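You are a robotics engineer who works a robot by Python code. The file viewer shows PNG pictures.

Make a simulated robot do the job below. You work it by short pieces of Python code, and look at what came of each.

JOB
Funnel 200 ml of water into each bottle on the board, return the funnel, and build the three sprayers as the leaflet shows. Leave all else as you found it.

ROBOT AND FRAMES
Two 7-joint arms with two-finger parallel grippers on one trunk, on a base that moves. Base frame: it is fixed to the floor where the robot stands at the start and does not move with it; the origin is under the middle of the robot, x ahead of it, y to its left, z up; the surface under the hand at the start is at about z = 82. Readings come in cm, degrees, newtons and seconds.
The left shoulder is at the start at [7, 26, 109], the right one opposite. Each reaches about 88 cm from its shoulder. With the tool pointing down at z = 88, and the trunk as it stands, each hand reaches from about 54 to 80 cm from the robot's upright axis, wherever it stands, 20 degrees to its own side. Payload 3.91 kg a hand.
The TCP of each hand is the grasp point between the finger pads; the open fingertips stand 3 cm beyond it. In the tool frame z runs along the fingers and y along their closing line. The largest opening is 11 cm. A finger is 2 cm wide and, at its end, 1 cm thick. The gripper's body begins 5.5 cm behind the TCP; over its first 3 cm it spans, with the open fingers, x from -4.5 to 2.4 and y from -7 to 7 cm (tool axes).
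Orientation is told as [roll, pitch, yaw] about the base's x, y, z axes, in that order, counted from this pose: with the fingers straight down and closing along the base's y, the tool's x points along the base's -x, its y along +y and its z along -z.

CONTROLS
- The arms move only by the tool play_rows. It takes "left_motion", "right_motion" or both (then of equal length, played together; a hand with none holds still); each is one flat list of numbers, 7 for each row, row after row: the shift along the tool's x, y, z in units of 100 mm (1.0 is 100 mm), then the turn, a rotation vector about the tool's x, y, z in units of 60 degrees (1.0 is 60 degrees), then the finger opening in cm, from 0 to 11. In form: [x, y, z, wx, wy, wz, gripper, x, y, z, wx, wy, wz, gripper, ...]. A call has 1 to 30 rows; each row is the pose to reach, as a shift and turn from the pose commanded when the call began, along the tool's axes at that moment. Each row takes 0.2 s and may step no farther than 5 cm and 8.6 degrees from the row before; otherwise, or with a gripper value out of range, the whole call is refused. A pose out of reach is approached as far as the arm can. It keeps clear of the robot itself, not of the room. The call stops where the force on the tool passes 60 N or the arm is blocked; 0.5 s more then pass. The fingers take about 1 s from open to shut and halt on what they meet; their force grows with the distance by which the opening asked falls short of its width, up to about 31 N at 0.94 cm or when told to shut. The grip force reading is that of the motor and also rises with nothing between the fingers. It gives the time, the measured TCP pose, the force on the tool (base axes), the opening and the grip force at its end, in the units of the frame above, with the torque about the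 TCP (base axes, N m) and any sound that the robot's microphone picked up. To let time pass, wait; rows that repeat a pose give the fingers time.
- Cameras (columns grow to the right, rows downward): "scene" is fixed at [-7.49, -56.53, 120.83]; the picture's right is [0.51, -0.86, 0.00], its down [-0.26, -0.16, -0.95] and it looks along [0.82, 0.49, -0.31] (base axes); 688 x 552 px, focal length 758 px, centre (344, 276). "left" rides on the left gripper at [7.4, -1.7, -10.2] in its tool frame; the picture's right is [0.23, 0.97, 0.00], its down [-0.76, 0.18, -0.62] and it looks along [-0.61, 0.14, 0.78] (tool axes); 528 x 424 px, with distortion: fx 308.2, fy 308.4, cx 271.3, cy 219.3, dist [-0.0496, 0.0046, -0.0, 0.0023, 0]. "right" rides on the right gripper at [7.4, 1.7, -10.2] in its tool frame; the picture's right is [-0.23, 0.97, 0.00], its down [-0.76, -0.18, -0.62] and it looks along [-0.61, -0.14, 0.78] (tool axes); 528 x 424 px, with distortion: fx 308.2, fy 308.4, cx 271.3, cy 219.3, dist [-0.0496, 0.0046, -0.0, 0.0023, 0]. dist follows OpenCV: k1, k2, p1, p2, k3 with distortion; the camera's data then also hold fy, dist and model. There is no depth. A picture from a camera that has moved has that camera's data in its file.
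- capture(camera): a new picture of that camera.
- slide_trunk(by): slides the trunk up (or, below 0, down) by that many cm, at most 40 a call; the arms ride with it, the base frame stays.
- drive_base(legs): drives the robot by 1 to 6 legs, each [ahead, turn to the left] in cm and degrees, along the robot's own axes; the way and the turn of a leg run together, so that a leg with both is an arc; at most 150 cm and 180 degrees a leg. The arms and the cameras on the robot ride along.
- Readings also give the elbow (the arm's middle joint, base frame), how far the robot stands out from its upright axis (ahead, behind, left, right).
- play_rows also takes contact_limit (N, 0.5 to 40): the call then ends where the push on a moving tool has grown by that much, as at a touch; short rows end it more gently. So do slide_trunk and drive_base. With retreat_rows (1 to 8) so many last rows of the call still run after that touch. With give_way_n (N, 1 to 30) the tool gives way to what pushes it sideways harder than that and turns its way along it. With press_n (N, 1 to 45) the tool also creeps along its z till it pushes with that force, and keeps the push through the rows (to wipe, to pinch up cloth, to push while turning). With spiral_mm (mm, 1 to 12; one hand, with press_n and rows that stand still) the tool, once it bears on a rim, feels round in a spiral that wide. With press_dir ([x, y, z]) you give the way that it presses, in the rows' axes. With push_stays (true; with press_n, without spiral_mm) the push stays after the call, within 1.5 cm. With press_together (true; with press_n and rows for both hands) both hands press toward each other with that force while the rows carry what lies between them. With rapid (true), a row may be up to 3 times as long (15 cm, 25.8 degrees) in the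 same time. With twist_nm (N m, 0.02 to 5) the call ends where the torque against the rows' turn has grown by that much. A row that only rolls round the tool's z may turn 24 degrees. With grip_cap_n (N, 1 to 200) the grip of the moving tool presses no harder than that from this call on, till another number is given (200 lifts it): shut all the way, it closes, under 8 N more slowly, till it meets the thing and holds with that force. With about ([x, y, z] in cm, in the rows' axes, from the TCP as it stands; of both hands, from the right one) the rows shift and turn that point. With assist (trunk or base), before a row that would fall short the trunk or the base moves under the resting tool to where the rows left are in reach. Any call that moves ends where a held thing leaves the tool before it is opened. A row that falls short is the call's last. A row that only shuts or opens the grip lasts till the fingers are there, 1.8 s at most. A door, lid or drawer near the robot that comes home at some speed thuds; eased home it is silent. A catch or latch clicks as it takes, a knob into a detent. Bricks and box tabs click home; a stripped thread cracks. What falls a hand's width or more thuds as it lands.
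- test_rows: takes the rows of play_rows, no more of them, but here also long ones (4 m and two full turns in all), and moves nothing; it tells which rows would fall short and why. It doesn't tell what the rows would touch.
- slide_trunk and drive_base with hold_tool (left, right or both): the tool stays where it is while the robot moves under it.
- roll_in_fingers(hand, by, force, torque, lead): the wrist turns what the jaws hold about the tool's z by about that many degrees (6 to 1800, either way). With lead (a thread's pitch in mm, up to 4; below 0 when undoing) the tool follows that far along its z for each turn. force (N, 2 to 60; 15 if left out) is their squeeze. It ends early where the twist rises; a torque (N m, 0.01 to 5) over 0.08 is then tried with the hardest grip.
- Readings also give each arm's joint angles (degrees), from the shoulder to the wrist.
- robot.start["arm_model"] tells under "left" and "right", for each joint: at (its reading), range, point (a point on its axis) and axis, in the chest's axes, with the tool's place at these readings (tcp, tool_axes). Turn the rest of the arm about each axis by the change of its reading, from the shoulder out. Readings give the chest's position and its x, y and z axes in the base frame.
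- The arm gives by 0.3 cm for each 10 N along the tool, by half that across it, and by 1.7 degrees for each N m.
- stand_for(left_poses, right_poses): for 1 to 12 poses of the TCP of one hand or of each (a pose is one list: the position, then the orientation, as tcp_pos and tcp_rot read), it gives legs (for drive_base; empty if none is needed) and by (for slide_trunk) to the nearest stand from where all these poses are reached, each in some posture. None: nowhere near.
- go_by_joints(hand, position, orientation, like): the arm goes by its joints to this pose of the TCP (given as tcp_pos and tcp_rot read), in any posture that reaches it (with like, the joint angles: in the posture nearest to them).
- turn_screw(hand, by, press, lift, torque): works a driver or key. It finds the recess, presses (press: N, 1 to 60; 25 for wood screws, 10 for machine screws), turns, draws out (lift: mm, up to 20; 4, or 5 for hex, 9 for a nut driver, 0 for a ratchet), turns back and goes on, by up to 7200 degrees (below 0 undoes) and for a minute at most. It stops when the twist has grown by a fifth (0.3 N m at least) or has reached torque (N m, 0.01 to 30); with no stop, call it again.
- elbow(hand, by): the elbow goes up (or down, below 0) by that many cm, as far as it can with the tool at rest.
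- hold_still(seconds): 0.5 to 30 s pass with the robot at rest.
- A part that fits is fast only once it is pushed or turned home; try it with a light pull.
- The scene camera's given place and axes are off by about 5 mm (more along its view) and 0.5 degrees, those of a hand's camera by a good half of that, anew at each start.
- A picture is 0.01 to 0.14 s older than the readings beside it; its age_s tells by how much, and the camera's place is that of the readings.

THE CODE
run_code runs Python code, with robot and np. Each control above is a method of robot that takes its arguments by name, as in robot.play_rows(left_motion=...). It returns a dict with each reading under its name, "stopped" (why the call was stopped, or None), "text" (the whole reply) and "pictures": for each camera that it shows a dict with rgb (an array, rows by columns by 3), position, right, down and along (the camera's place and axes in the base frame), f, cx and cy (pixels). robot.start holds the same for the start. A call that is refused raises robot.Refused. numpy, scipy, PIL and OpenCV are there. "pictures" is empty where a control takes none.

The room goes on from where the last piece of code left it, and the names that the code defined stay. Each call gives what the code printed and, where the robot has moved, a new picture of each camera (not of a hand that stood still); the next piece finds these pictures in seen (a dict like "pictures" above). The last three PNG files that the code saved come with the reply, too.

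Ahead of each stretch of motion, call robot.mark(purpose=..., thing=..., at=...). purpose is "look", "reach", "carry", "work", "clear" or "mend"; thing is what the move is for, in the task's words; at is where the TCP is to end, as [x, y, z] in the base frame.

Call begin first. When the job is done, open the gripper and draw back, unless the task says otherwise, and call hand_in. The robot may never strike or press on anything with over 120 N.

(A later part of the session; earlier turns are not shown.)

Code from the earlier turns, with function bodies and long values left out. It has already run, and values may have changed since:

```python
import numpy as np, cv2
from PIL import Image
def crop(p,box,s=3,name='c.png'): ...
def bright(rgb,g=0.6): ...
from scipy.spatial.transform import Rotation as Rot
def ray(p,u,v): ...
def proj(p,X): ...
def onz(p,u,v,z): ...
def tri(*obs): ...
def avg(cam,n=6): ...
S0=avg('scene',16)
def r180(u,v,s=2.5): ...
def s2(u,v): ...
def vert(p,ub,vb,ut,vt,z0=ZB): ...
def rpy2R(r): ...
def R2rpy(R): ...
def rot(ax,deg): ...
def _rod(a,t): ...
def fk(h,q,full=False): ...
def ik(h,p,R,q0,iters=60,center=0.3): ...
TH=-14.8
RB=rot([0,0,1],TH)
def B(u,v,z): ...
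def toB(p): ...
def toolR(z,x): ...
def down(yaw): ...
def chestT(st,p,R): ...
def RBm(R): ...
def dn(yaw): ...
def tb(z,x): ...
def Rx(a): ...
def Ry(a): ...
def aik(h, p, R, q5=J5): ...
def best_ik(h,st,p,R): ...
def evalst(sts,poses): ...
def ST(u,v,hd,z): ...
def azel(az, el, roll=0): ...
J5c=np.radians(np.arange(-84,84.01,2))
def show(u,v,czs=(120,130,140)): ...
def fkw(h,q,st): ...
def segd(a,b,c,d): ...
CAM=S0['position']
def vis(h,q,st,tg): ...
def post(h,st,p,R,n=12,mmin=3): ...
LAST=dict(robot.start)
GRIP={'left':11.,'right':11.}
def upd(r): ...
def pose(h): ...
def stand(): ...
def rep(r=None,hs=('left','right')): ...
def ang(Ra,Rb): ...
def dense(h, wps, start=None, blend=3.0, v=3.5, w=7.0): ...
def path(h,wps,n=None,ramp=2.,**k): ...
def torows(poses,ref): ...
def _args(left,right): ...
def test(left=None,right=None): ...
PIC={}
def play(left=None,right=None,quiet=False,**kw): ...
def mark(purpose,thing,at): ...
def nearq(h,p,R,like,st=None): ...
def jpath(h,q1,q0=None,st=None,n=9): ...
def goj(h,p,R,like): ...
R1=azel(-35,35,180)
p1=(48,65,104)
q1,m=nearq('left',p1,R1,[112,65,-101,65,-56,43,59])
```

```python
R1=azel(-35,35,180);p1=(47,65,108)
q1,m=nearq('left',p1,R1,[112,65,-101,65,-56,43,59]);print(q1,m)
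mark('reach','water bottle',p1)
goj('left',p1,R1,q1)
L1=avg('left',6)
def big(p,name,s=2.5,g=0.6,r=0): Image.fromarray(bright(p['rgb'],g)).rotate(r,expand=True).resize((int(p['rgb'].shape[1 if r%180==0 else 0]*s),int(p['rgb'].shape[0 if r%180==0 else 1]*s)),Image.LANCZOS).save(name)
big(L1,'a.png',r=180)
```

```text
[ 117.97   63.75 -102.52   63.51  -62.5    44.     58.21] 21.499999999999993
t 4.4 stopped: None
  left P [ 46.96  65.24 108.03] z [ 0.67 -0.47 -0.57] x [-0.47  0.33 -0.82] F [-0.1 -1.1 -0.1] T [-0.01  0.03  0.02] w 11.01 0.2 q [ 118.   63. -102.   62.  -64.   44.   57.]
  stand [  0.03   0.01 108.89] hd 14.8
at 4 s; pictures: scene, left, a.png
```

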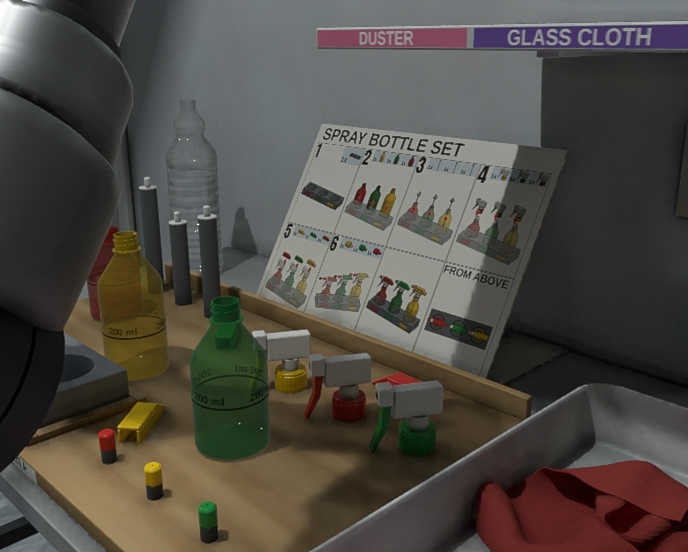

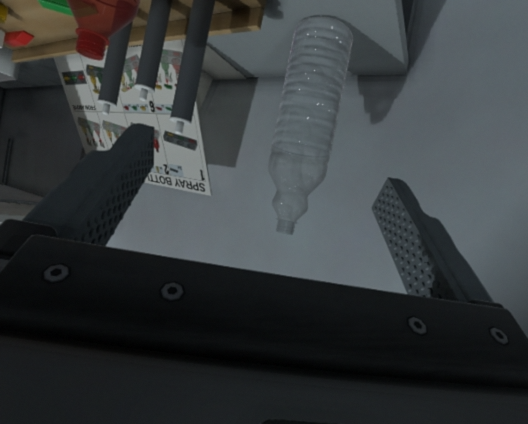

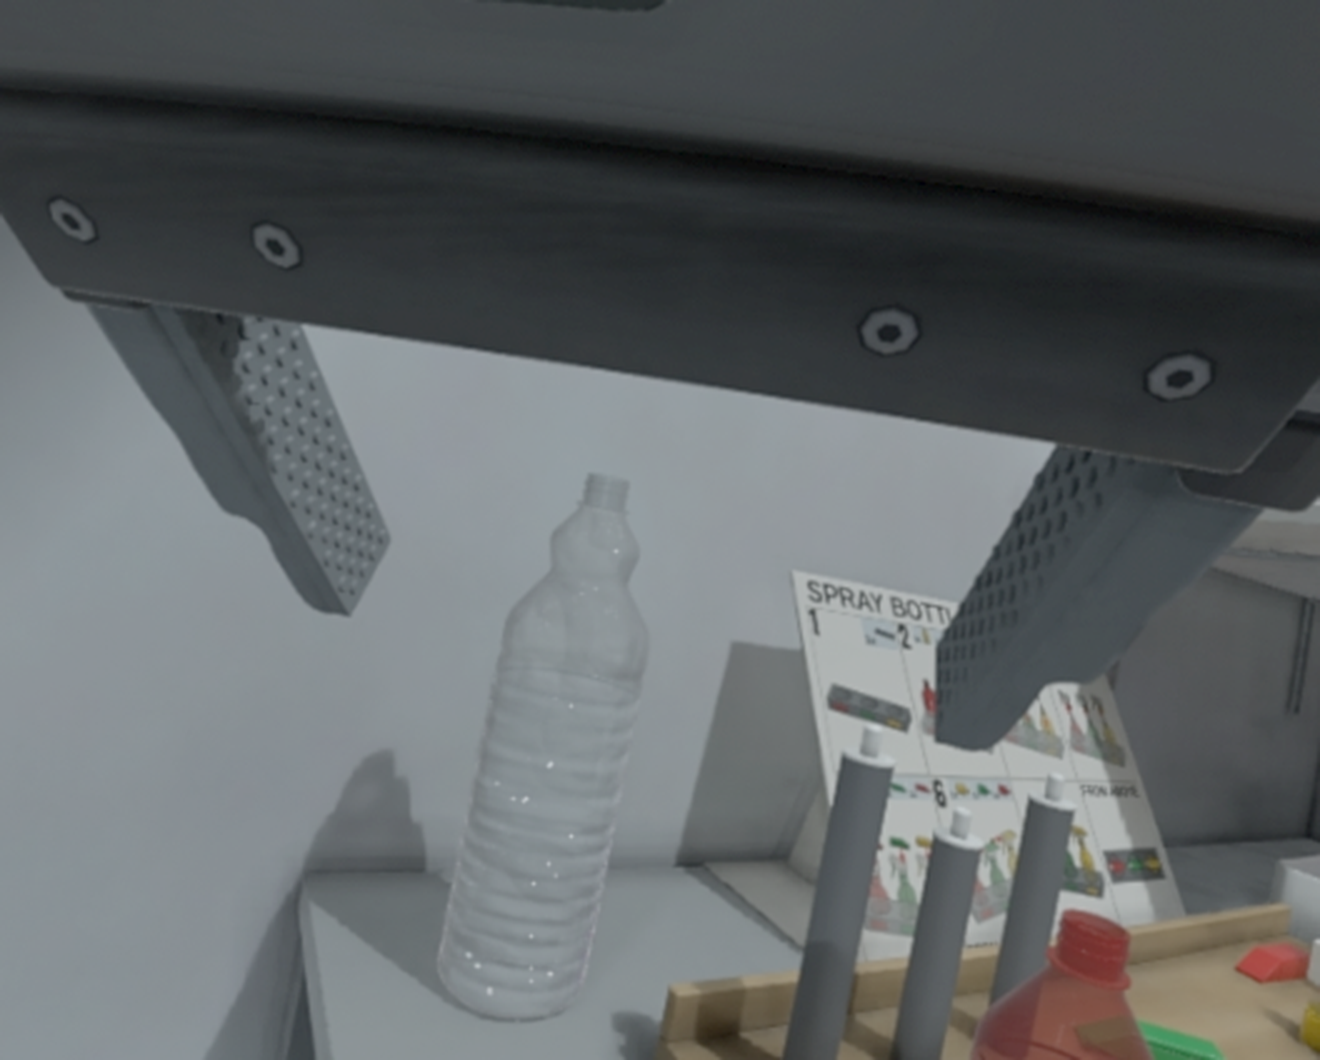

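```python
def triB(*obs):
    X,e=tri(*obs);return toB(X),e
def zoom(p,u,v,half=30,s=12,g=0.6,marks=(),flip=False,stretch=True):
    # crop round (u,v) with a pixel grid in the picture's own coordinates
    hw,hh=(half,half) if np.isscalar(half) else half
    u0,v0=int(round(u-hw)),int(round(v-hh));W,H=2*hw,2*hh
    a=bright(p['rgb'],g);M=np.float32([[s,0,(-u0+.5)*s-.5],[0,s,(-v0+.5)*s-.5]])
    im=cv2.warpAffine(a,M,(W*s,H*s),flags=cv2.INTER_CUBIC)
    if stretch:
        nz=im[im.sum(2)>0];lo,hi=np.percentile(nz,0.3),np.percentile(nz,99.7);im=np.clip((im-lo)/(hi-lo+1)*255,0,255).astype(np.uint8)
    for m in marks:
        m=np.atleast_2d(m);pts=((m-[u0,v0]+.5)*s-.5)
        if len(m)==1: cv2.drawMarker(im,tuple(int(x) for x in pts[0].round()),(255,0,255),cv2.MARKER_CROSS,12,1)
        else: cv2.polylines(im,[(pts*16).round().astype(np.int32)],False,(255,0,255),1,cv2.LINE_AA,4)
    if flip: im=np.ascontiguousarray(im[::-1,::-1])
    st=10 if s>=5 else 20
    for x in range((u0//st+1)*st,u0+W,st):
        X=int((x-u0+.5)*s);X=W*s-X if flip else X;cv2.line(im,(X,0),(X,8),(255,255,0),1);cv2.putText(im,str(x),(X-13,22),0,0.42,(255,255,0),1,cv2.LINE_AA)
    for y in range((v0//st+1)*st,v0+H,st):
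        Y=int((y-v0+.5)*s);Y=H*s-Y if flip else Y;cv2.line(im,(0,Y),(8,Y),(255,255,0),1);cv2.putText(im,str(y),(10,Y+4),0,0.42,(255,255,0),1,cv2.LINE_AA)
    return im
def sheet(ims,name='a.png',cols=None):
    cols=cols or len(ims);h=max(i.shape[0] for i in ims);w=max(i.shape[1] for i in ims);rows=-(-len(ims)//cols)
    o=np.zeros((rows*(h+4),cols*(w+4),3),np.uint8)
    for k,i in enumerate(ims): o[(k//cols)*(h+4):(k//cols)*(h+4)+i.shape[0],(k%cols)*(w+4):(k%cols)*(w+4)+i.shape[1]]=i
    Image.fromarray(o).save(name)
def circ(c,r,n=40,R=None):
    t=np.linspace(0,2*np.pi,n);X=np.stack([r*np.cos(t),r*np.sin(t),0*t],1)
    return (X@(np.eye(3) if R is None else R).T)+B(*c)
def r18(u,v,s=2.5): return (528-.5-u/s,424-.5-v/s)
for n,a,b in [('wb top',(187.2,99.3),(607,477)),('tube1',(146.6,177.6),(873,731)),('tube2',(176.5,212.2),(962,812)),('tube3',(206.3,206),(1057,778)),('leaflet',(321.5,123.5),(793,571)),('rail L',(166,264),(672,990)),('rail R',(530,396),(1288,905)),('shelf',(317.5,47.5),(1200,562))]:
    print(n,*triB((S0,*a),(L1,*r18(*b))))
print('wb base',toB(onz(L1,*r18(513,975),83)))
print('red top',toB(onz(L1,*r18(1095,920),95.6)))
print('table far corner',toB(onz(L1,*r18(305,875),82)))
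sheet([zoom(S0,150,230,(75,70),6),zoom(L1,140,70,(75,70),6,flip=True)])
```

```text
wb top [ 77.41  52.1  110.88] [0.56 0.56]
tube1 [ 63.2   41.87 100.83] [0.23 0.23]
tube2 [63.12 34.29 96.89] [0.18 0.18]
tube3 [62.98 26.64 98.97] [0.13 0.13]
leaflet [ 86.61  29.68 107.85] [0.34 0.34]
rail L [68.39 46.98 85.43] [0.21 0.21]
rail R [ 67.53 -20.95  86.32] [0.27 0.27]
shelf [ 66.31   7.84 116.88] [2.3 2.3]
wb base [75.17 52.94 83.  ]
red top [54.58 35.65 95.6 ]
table far corner [89.62 62.72 82.  ]
at 4 s; pictures: a.png
```

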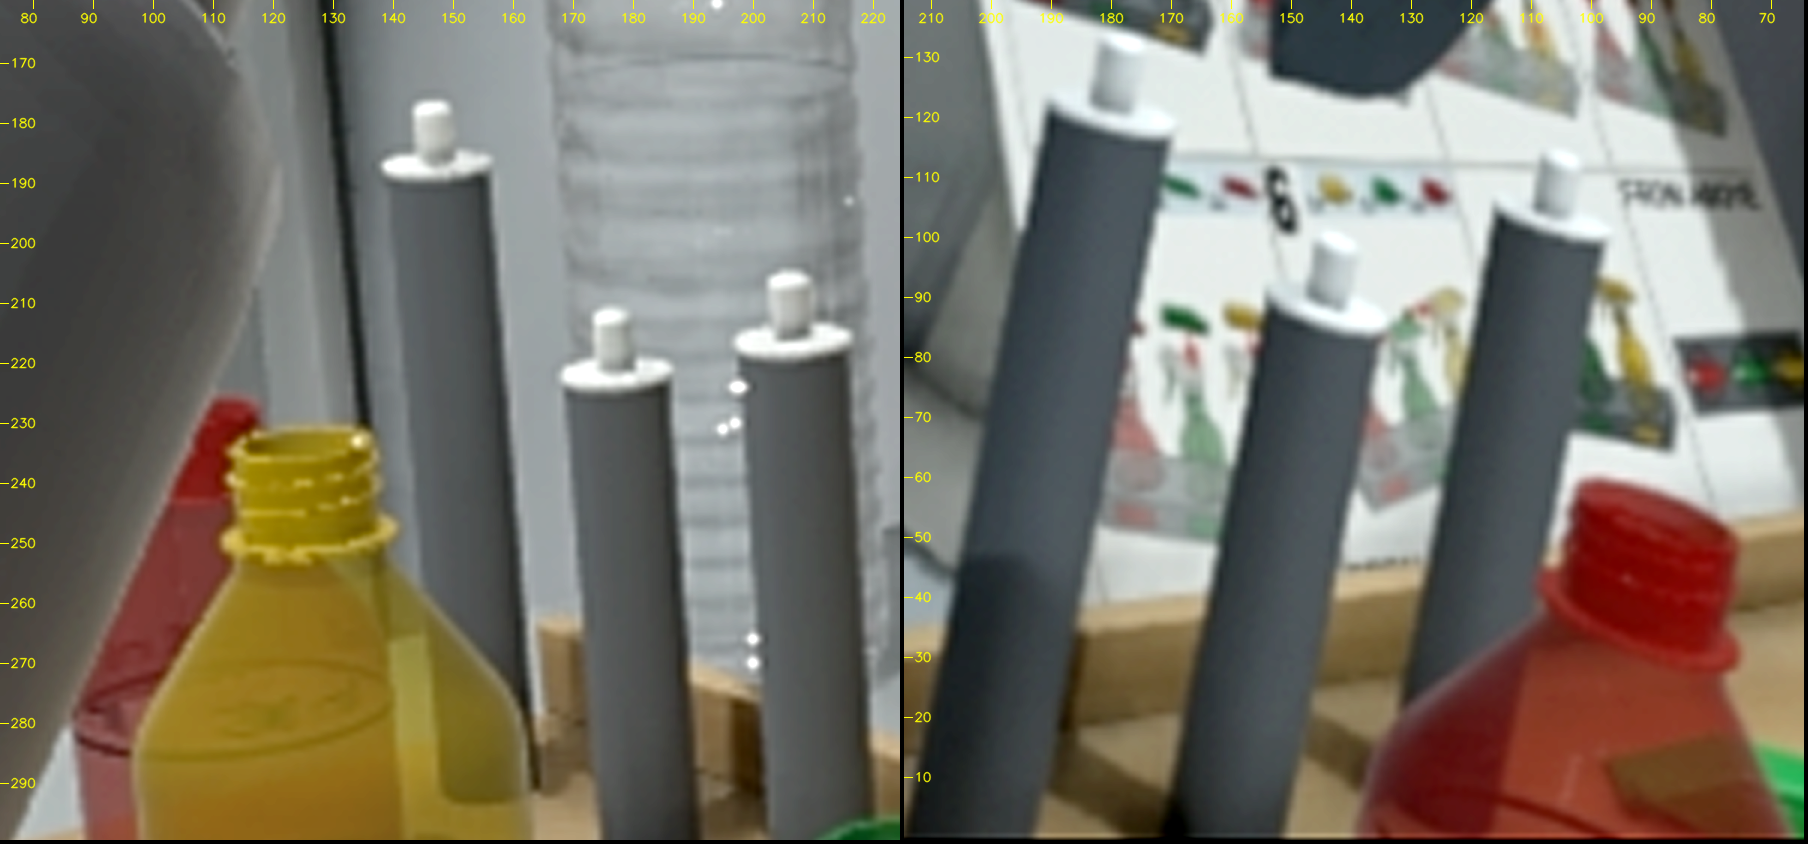

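```python
WB=np.array([77.0,52.1,82.])
Rg=azel(-12,5,180);dz=RB.T@Rg[:,2]
pg=WB+[0,0,12.8]
ppre=pg-9*dz
P=path('left',[(ppre-5*dz+[0,0,1.5],Rg,11),(ppre,Rg,11)])
test(left=path('left',[(ppre-5*dz+[0,0,1.5],Rg,11),(pg,Rg,11),(pg+[0,0,3],Rg,11)]))
mark('reach','water bottle',pg)
play(left=P)
L2=avg('left',6)
def cyl(p,c,r,zs): return [proj(p,circ((c[0],c[1],z),r)) for z in zs]
S1=avg('scene',6)
sheet([zoom(L2,264,150,(264,150),2,flip=True,marks=cyl(L2,WB,4.1,(90,95,100))),zoom(S1,190,190,(60,110),3,marks=cyl(S1,WB,4.1,(83,90,99))+cyl(S1,WB,1.3,(110.8,)))])
```

```text
test(13 rows): every row is in reach
t 6.9 stopped: None
  > left joints allow a turn about the tool's z of: [280.0, -360.0]
  left P [68.47 53.88 95.45] z [ 0.98 -0.2  -0.08] x [-0.08  0.01 -1.  ] F [ 0.2  0.1 -1.1] T [0.02 0.01 0.02] w 11.01 0.1 q [ 74.  48. -82.  72.   3.   4.  81.]
  stand [  0.01   0.02 108.63] hd 14.8
at 7 s; pictures: scene, left
```

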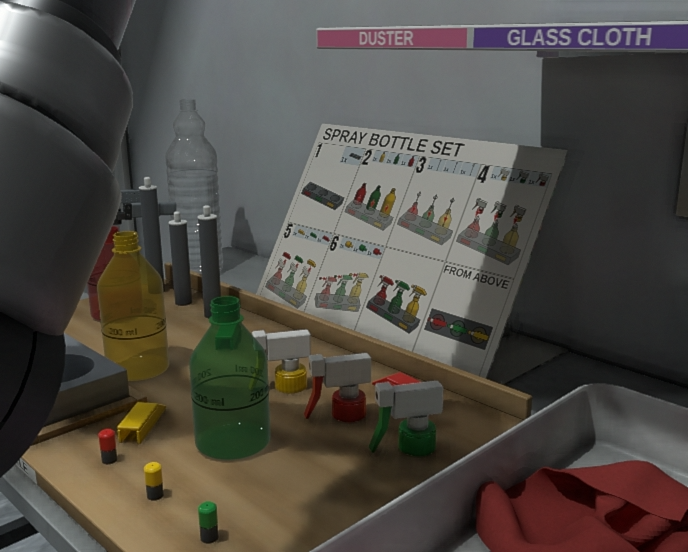

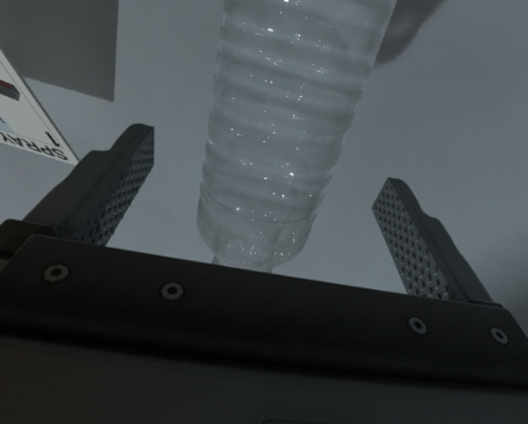

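View /workdir/runs/start0/a.png

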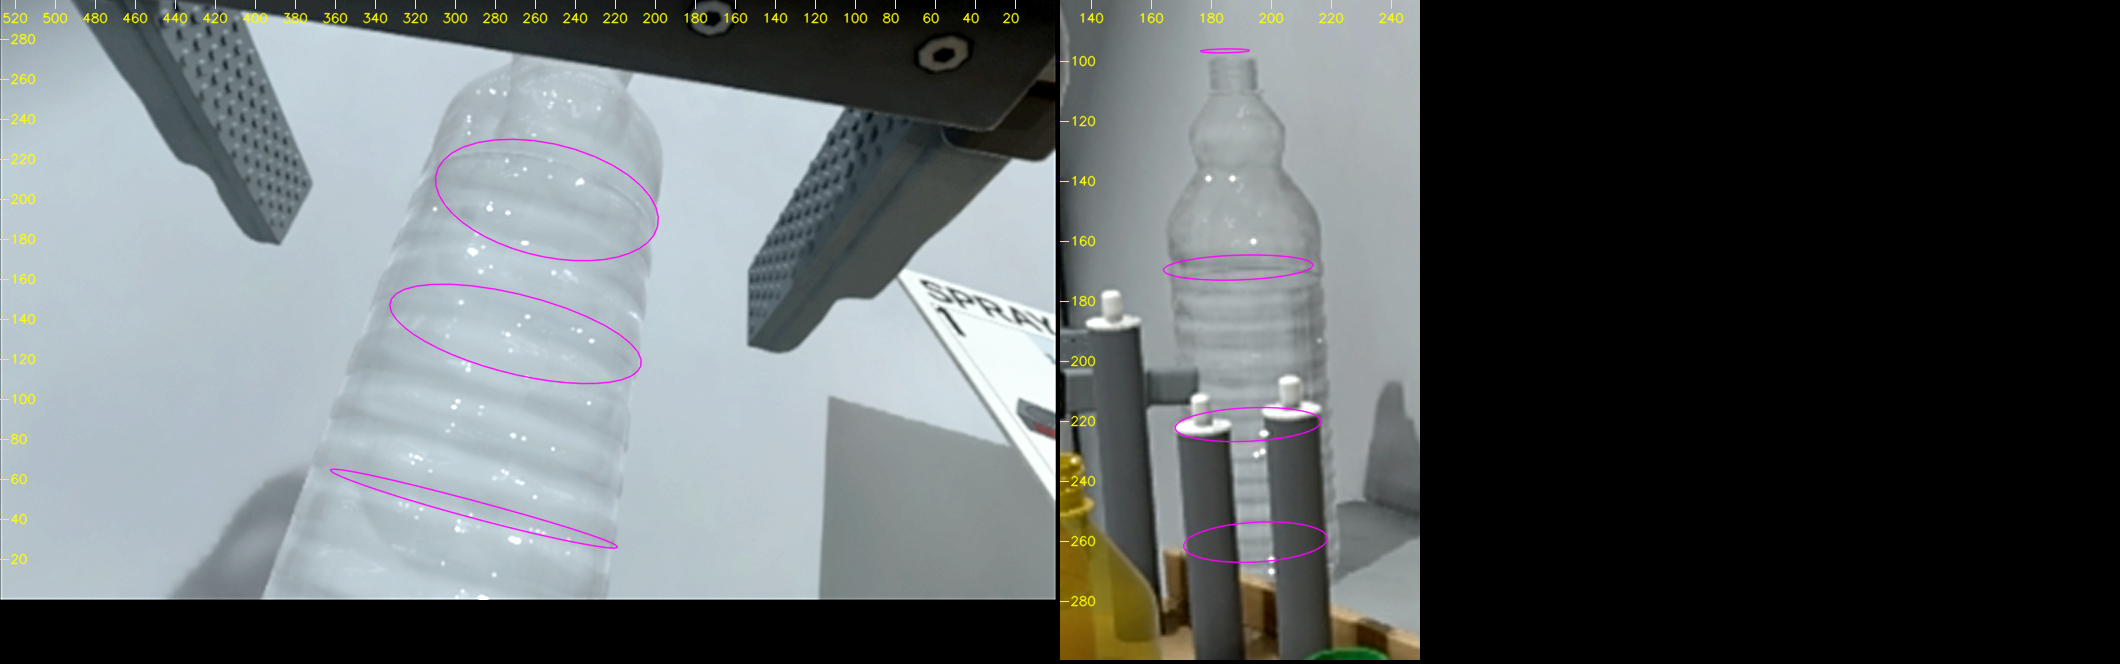

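```python
WB=np.array([77.4,52.3,82.]);pg=WB+[0,0,12.8]
mark('reach','water bottle',pg)
play(left=path('left',[(pg,Rg,11)],v=2.5))
p,R=pose('left')
play(left=[(p,R,0.)],grip_cap_n=26)
L3=avg('left',4);S2=avg('scene',6)
WBpose=pose('left')
sheet([zoom(L3,264,150,(264,150),2,flip=True,marks=cyl(L3,WB,4.2,(90,95,100))),zoom(S2,190,190,(60,110),3,marks=cyl(S2,WB,4.2,(83,90,99))+cyl(S2,WB,1.3,(110.8,)))],cols=1)
```

```text
t 8.4 stopped: None
  > left joints allow a turn about the tool's z of: [300.0, -340.0]
  left P [77.19 52.18 94.87] z [ 0.97 -0.2  -0.09] x [-0.09  0.02 -1.  ] F [-0.5 -1.  -0.6] T [-0.03 -0.02  0.02] w 11.01 0.1 q [ 77.  30. -84.  42.   1.  16.  81.]
  stand [ -0.02   0.   108.9 ] hd 14.8
t 10.0 stopped: None
  > left joints allow a turn about the tool's z of: [300.0, -340.0]
  left P [77.34 52.27 95.  ] z [ 0.97 -0.2  -0.09] x [-0.09  0.02 -1.  ] F [0.8 0.8 0.6] T [-0.11 -0.07  0.02] w 7.87 21.9 q [ 77.  30. -84.  41.   1.  16.  81.]
  stand [ -0.02   0.03 108.9 ] hd 14.8
at 10 s; pictures: scene, left, a.png
```

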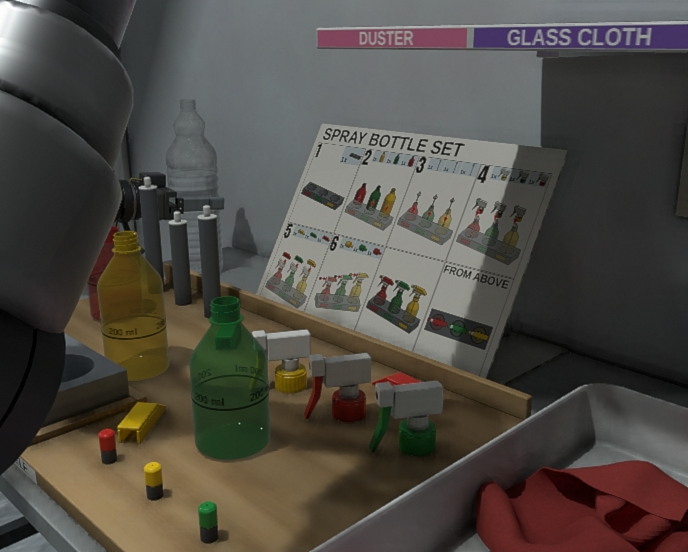

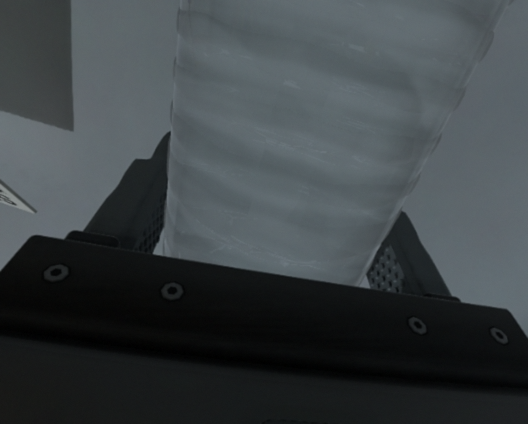

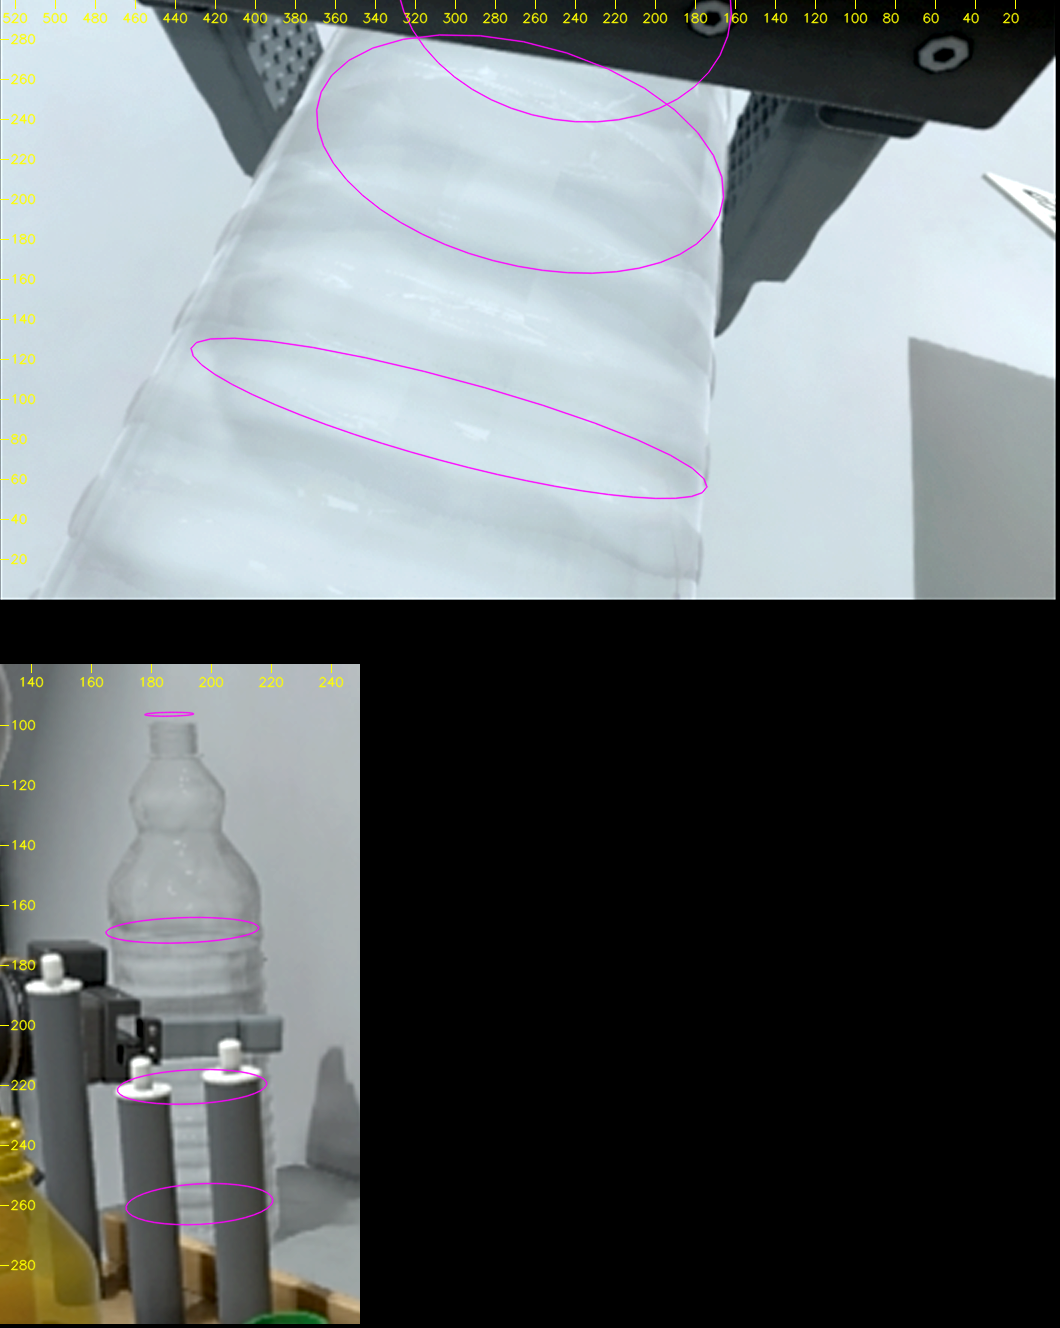

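```python
# bottle in the left tool's frame
pT,RT=WBpose
LIPC=B(77.55,52.3,110.5)
b_top=RT.T@(LIPC-pT);b_ax=RT.T@np.array([0,0,1.]);print(b_top,b_ax)
def pourpose(lip,az,th):
    # tool azimuth az; the bottle tips to the tool's right by th; lip = lowest point of the mouth (board)
    R0_=azel(az,5,180);h=B(np.cos(np.radians(az)),np.sin(np.radians(az)),0);rt=np.cross(h,[0,0,1.])
    Rr=rot(h,th);R=Rr@R0_
    top=B(*lip)-Rr@rt*1.25
    return toB(top-R@b_top),R
prof_s=[0,1.8,2.2,4.2,5.8,7.5,9.8,27.5,28.5];prof_r=[1.15,1.15,1.5,2.5,2.2,3.45,4.0,4.0,3.2]
def vhold(th):
    s=np.linspace(0,28.5,600);r=np.interp(s,prof_s,prof_r);t=np.radians(th)
    hgt=np.clip((s*np.cos(t)-1.15*np.sin(t))/np.sin(t)/r,-1,1)
    return np.trapezoid(r*r*(np.arccos(-hgt)+hgt*np.sqrt(1-hgt**2)),s)
print([(t,round(vhold(t))) for t in range(72,100,2)])
def mm(h,st,p,R):
    o=best_ik(h,st,B(*p),R);return ('%3.0f'%o[0] if o else '  .')
for cz in (125,132,140):
    print('cz',cz,'hd 0..60')
    for n,h,(p,R) in [('fun55','right',((36.9,55.3,90),azel(55,45,180))),('fun70','right',((36.9,55.3,90),azel(70,45,180))),
        ('fR55','right',((54,37,101),azel(55,45,180))),('fY65','right',((46.8,19,105),azel(65,45,180))),('fG70','right',((44.7,-2.8,103),azel(70,45,180))),
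        ('pR','left',pourpose((53.5,38.5,104),15,82)),('pR60','left',pourpose((53.5,42,110),15,60)),('pY','left',pourpose((46,21,108),20,86)),('pG','left',pourpose((44,-1,106),28,92)),('pG60','left',pourpose((44,1,114),28,60)),('carry','left',((40,52,105),azel(10,5,180)))]:
        print('%6s'%n,' '.join(mm(h,ST(0,0,hd,cz),p,R) for hd in range(0,61,10)))
post('right',ST(0,0,50,132),B(36.9,55.3,90),azel(60,45,180))
```

```text
[-15.45   0.11  -1.24] [-1.    0.   -0.09]
[(72, 1047), (74, 1019), (76, 983), (78, 933), (80, 863), (82, 772), (84, 670), (86, 563), (88, 454), (90, 348), (92, 248), (94, 158), (96, 87), (98, 46)]
cz 125 hd 0..60
 fun55   .   .   .   .   6  19  31
 fun70   .   .   .   .  11  25  38
  fR55   .   2  16  29  27  21  16
  fY65  20  30  23  13   4   .   .
  fG70  16   6   .   .   .   .   .
    pR  23  29  36  45  50  36  22
  pR60  25  31  38  47  51  37  22
    pY   .   .   5  13  22  24  20
    pG   3   2   1   .   .   .   .
  pG60   2   1   0   .   .   .   .
 carry   9  12  19  26  34  44  40
cz 132 hd 0..60
 fun55   .   .   .   .   3  18  32
 fun70   .   .   .   .   8  23  37
  fR55   .   2  16  30  37  30  29
  fY65  21  32  27  17   8   0   .
  fG70  21  11   4   .   .   .   .
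    pR  32  38  45  53  46  33  18
  pR60  34  39  46  55  48  33  17
    pY   2   7  14  22  30  27  21
    pG   8   7   6   5   3   1   .
  pG60   7   7   6   5   3   1   .
 carry  18  22  27  34  42  51  38
cz 140 hd 0..60
 fun55   .   .   .   .   .  12  28
 fun70   .   .   .   .   .  18  33
  fR55   .   .  15  29  42  48  38
  fY65  22  33  34  26  17   9   3
  fG70  29  21  13   7   3   1   1
    pR  45  50  54  50  40  25   5
  pR60  46  51  57  52  41  26   .
    pY  16  21  27  34  33  29  21
    pG  10  10   9   8   7   5   3
  pG60  10  10  10   9   7   5   3
 carry  31  34  39  46  54  47  34
   [  81.  -15. -132.   58.  -36.  -30.  158.] m8 elbow [ 38.  23. 124.]
   [  73.   -9. -112.   58.  -36.  -41.  137.] m14 elbow [ 40.  21. 120.]
   [ 66.  -5. -97.  58. -32. -48. 119.] m18 elbow [ 41.  19. 117.]
   [ 59.  -3. -85.  60. -26. -54. 100.] m20 elbow [ 41.  17. 113.]
   [ 52.  -3. -74.  61. -16. -58.  82.] m20 elbow [ 40.  15. 110.]
   [ 46.  -5. -66.  62.  -5. -60.  63.] m18 elbow [ 38.  14. 107.]
   [ 41.  -7. -58.  62.   6. -60.  45.] m16 elbow [ 35.  13. 105.]
   [ 36. -12. -50.  61.  18. -58.  26.] m11 elbow [ 32.  13. 104.]
   [ 33. -17. -40.  60.  26. -54.   8.] m6 elbow [ 28.  13. 103.]
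at 10 s; pictures: none, as the robot has not moved
```

```python
for az in (0,8,15):
    print(az,' '.join(mm('left',ST(0,0,hd,140),*pourpose((44.5,-1,106),az,92)) for hd in range(0,61,10)),'|',' '.join(mm('left',ST(0,0,hd,140),*pourpose((46.5,21,108),az,86)) for hd in range(0,61,10)))
pT,RT=WBpose;p0=toB(pT)
Rc=azel(-5,5,180)
P=path('left',[(p0+[-1,0.2,2.5],RT,0,0.5),((64,55,100),RT,0),((46,54,107),Rc,0)],v=3.0,ramp=3)
test(left=P)
mark('carry','water bottle',(46,54,107))
play(left=P)
```

```text
0  24  30  28  26  21  15   9 |  23  28  35  42  43  33  22
8  24  24  23  21  17  13   8 |  19  25  31  38  40  32  22
15  19  19  18  16  14  10   7 |  17  22  29  36  36  30  22
test(16 rows): every row is in reach
t 14.1 stopped: None
  > left joints allow a turn about the tool's z of: [260.0, -80.0]
  left P [ 45.81  54.06 106.8 ] z [ 0.99 -0.09 -0.08] x [-0.08  0.01 -1.  ] F [-0.7 -0.2 -8.5] T [-0.01 -0.04  0.01] w 7.86 21.9 q [ 78.  84. -76. 122.  -7. -18.  91.]
  stand [  0.02  -0.01 109.19] hd 14.8
at 14 s; pictures: scene, left
```

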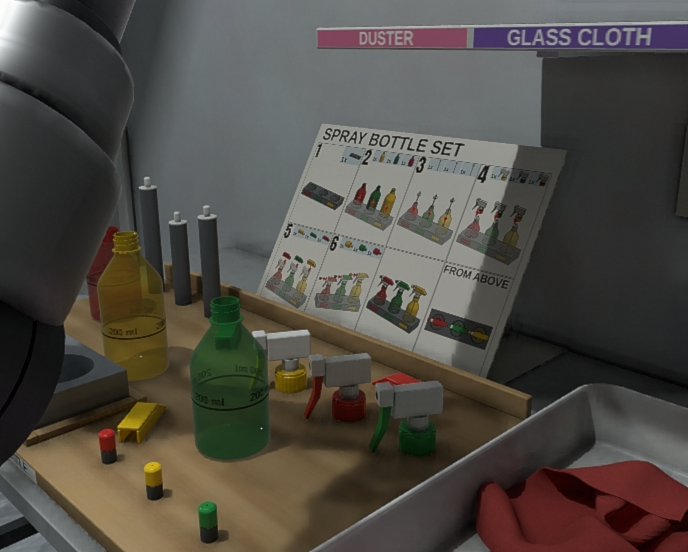

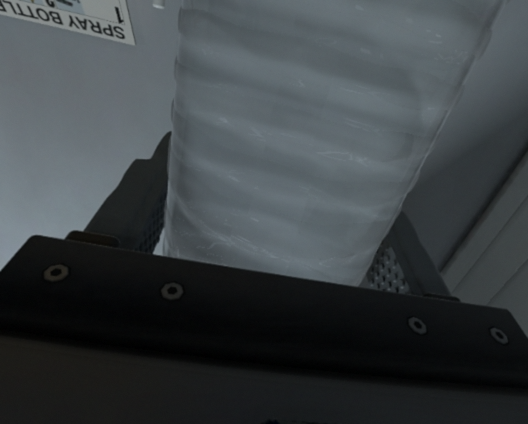

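```python
mark('reach','funnel',(36.9,55.3,90))
r=robot.slide_trunk(by=30,hold_tool='left');rep(r);print(r['text'])
```

```text
t 19.0 stopped: None
  left P [ 45.77  54.   106.79] z [ 0.99 -0.09 -0.08] x [-0.08  0.01 -1.  ] F [ 0.2  0.5 -8.1] T [-0.01 -0.04 -0.01] w 7.89 22.4 q [ 47.  66. -99.  97.  44.  -5.  69.]
  right P [ 28.55  14.1  139.71] z [-0. -0. -1.] x [-0.97 -0.26  0.  ] F [-0.3  0.5  0.7] T [ 0.01 -0.01 -0.01] w 11.02 0.0 q [ 137.   -6.  -83.  106.  -74.   44. -149.]
  stand [  0.1    0.15 138.83] hd 14.8
clock: 19.0
left_tcp_pos: [58.05, 40.52, 106.79]
left_tcp_rot: [-1.1, -85.2, -18.7]
left_contact_force: [0.3, 0.4, -8.1]
left_ft_torque: [-0.02, -0.04, -0.01]
left_width: 7.89
left_gripper_force: 22.4
left_joint angles: [46.8, 65.6, -98.6, 96.9, 44.5, -4.8, 68.7]
left_elbow: [20.25, 59.34, 126.28]
right_tcp_pos: [31.2, 6.34, 139.71]
right_tcp_rot: [0.0, 0.1, 0.0]
right_contact_force: [-0.2, 0.6, 0.7]
right_ft_torque: [0.01, -0.01, -0.01]
right_width: 11.02
right_gripper_force: 0.0
right_joint angles: [136.9, -5.6, -83.2, 106.1, -74.5, 44.5, -149.0]
right_elbow: [32.36, -19.15, 166.09]
trunk travel left (down, up): [-90.0, 4.0]
robot x, y, heading: [0.3, 0.22, -0.2]
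stands out: [62.7, 28.4, 66.4, 32.3]
chest position: [0.13, 0.12, 138.83]
chest axes: [[1.0, 0.0, -0.001], [0.0, 1.0, -0.001], [0.001, 0.001, 1.0]]
at 19 s; pictures: scene, right
```

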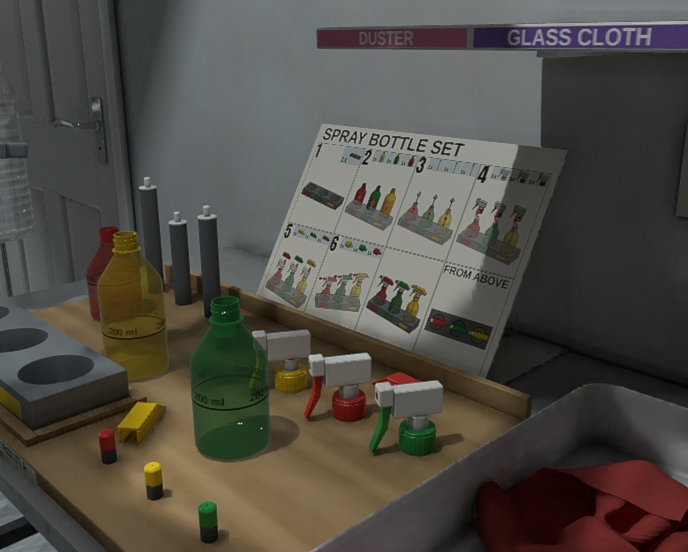

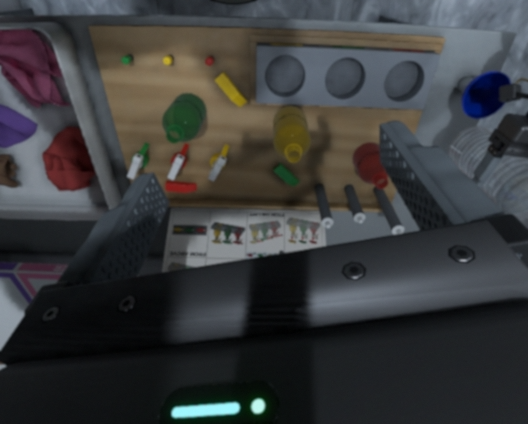

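```python
R1p=avg('right',12);S3=avg('scene',12)
Image.fromarray(zoom(R1p,190,120,(120,110),8,flip=True)).save('a.png')
Image.fromarray(zoom(R1p,400,130,(128,110),7,flip=True)).save('b.png')
Image.fromarray(zoom(S3,140,380,(140,160),6)).save('c.png')
```

```text
at 19 s; pictures: a.png, b.png, c.png
```

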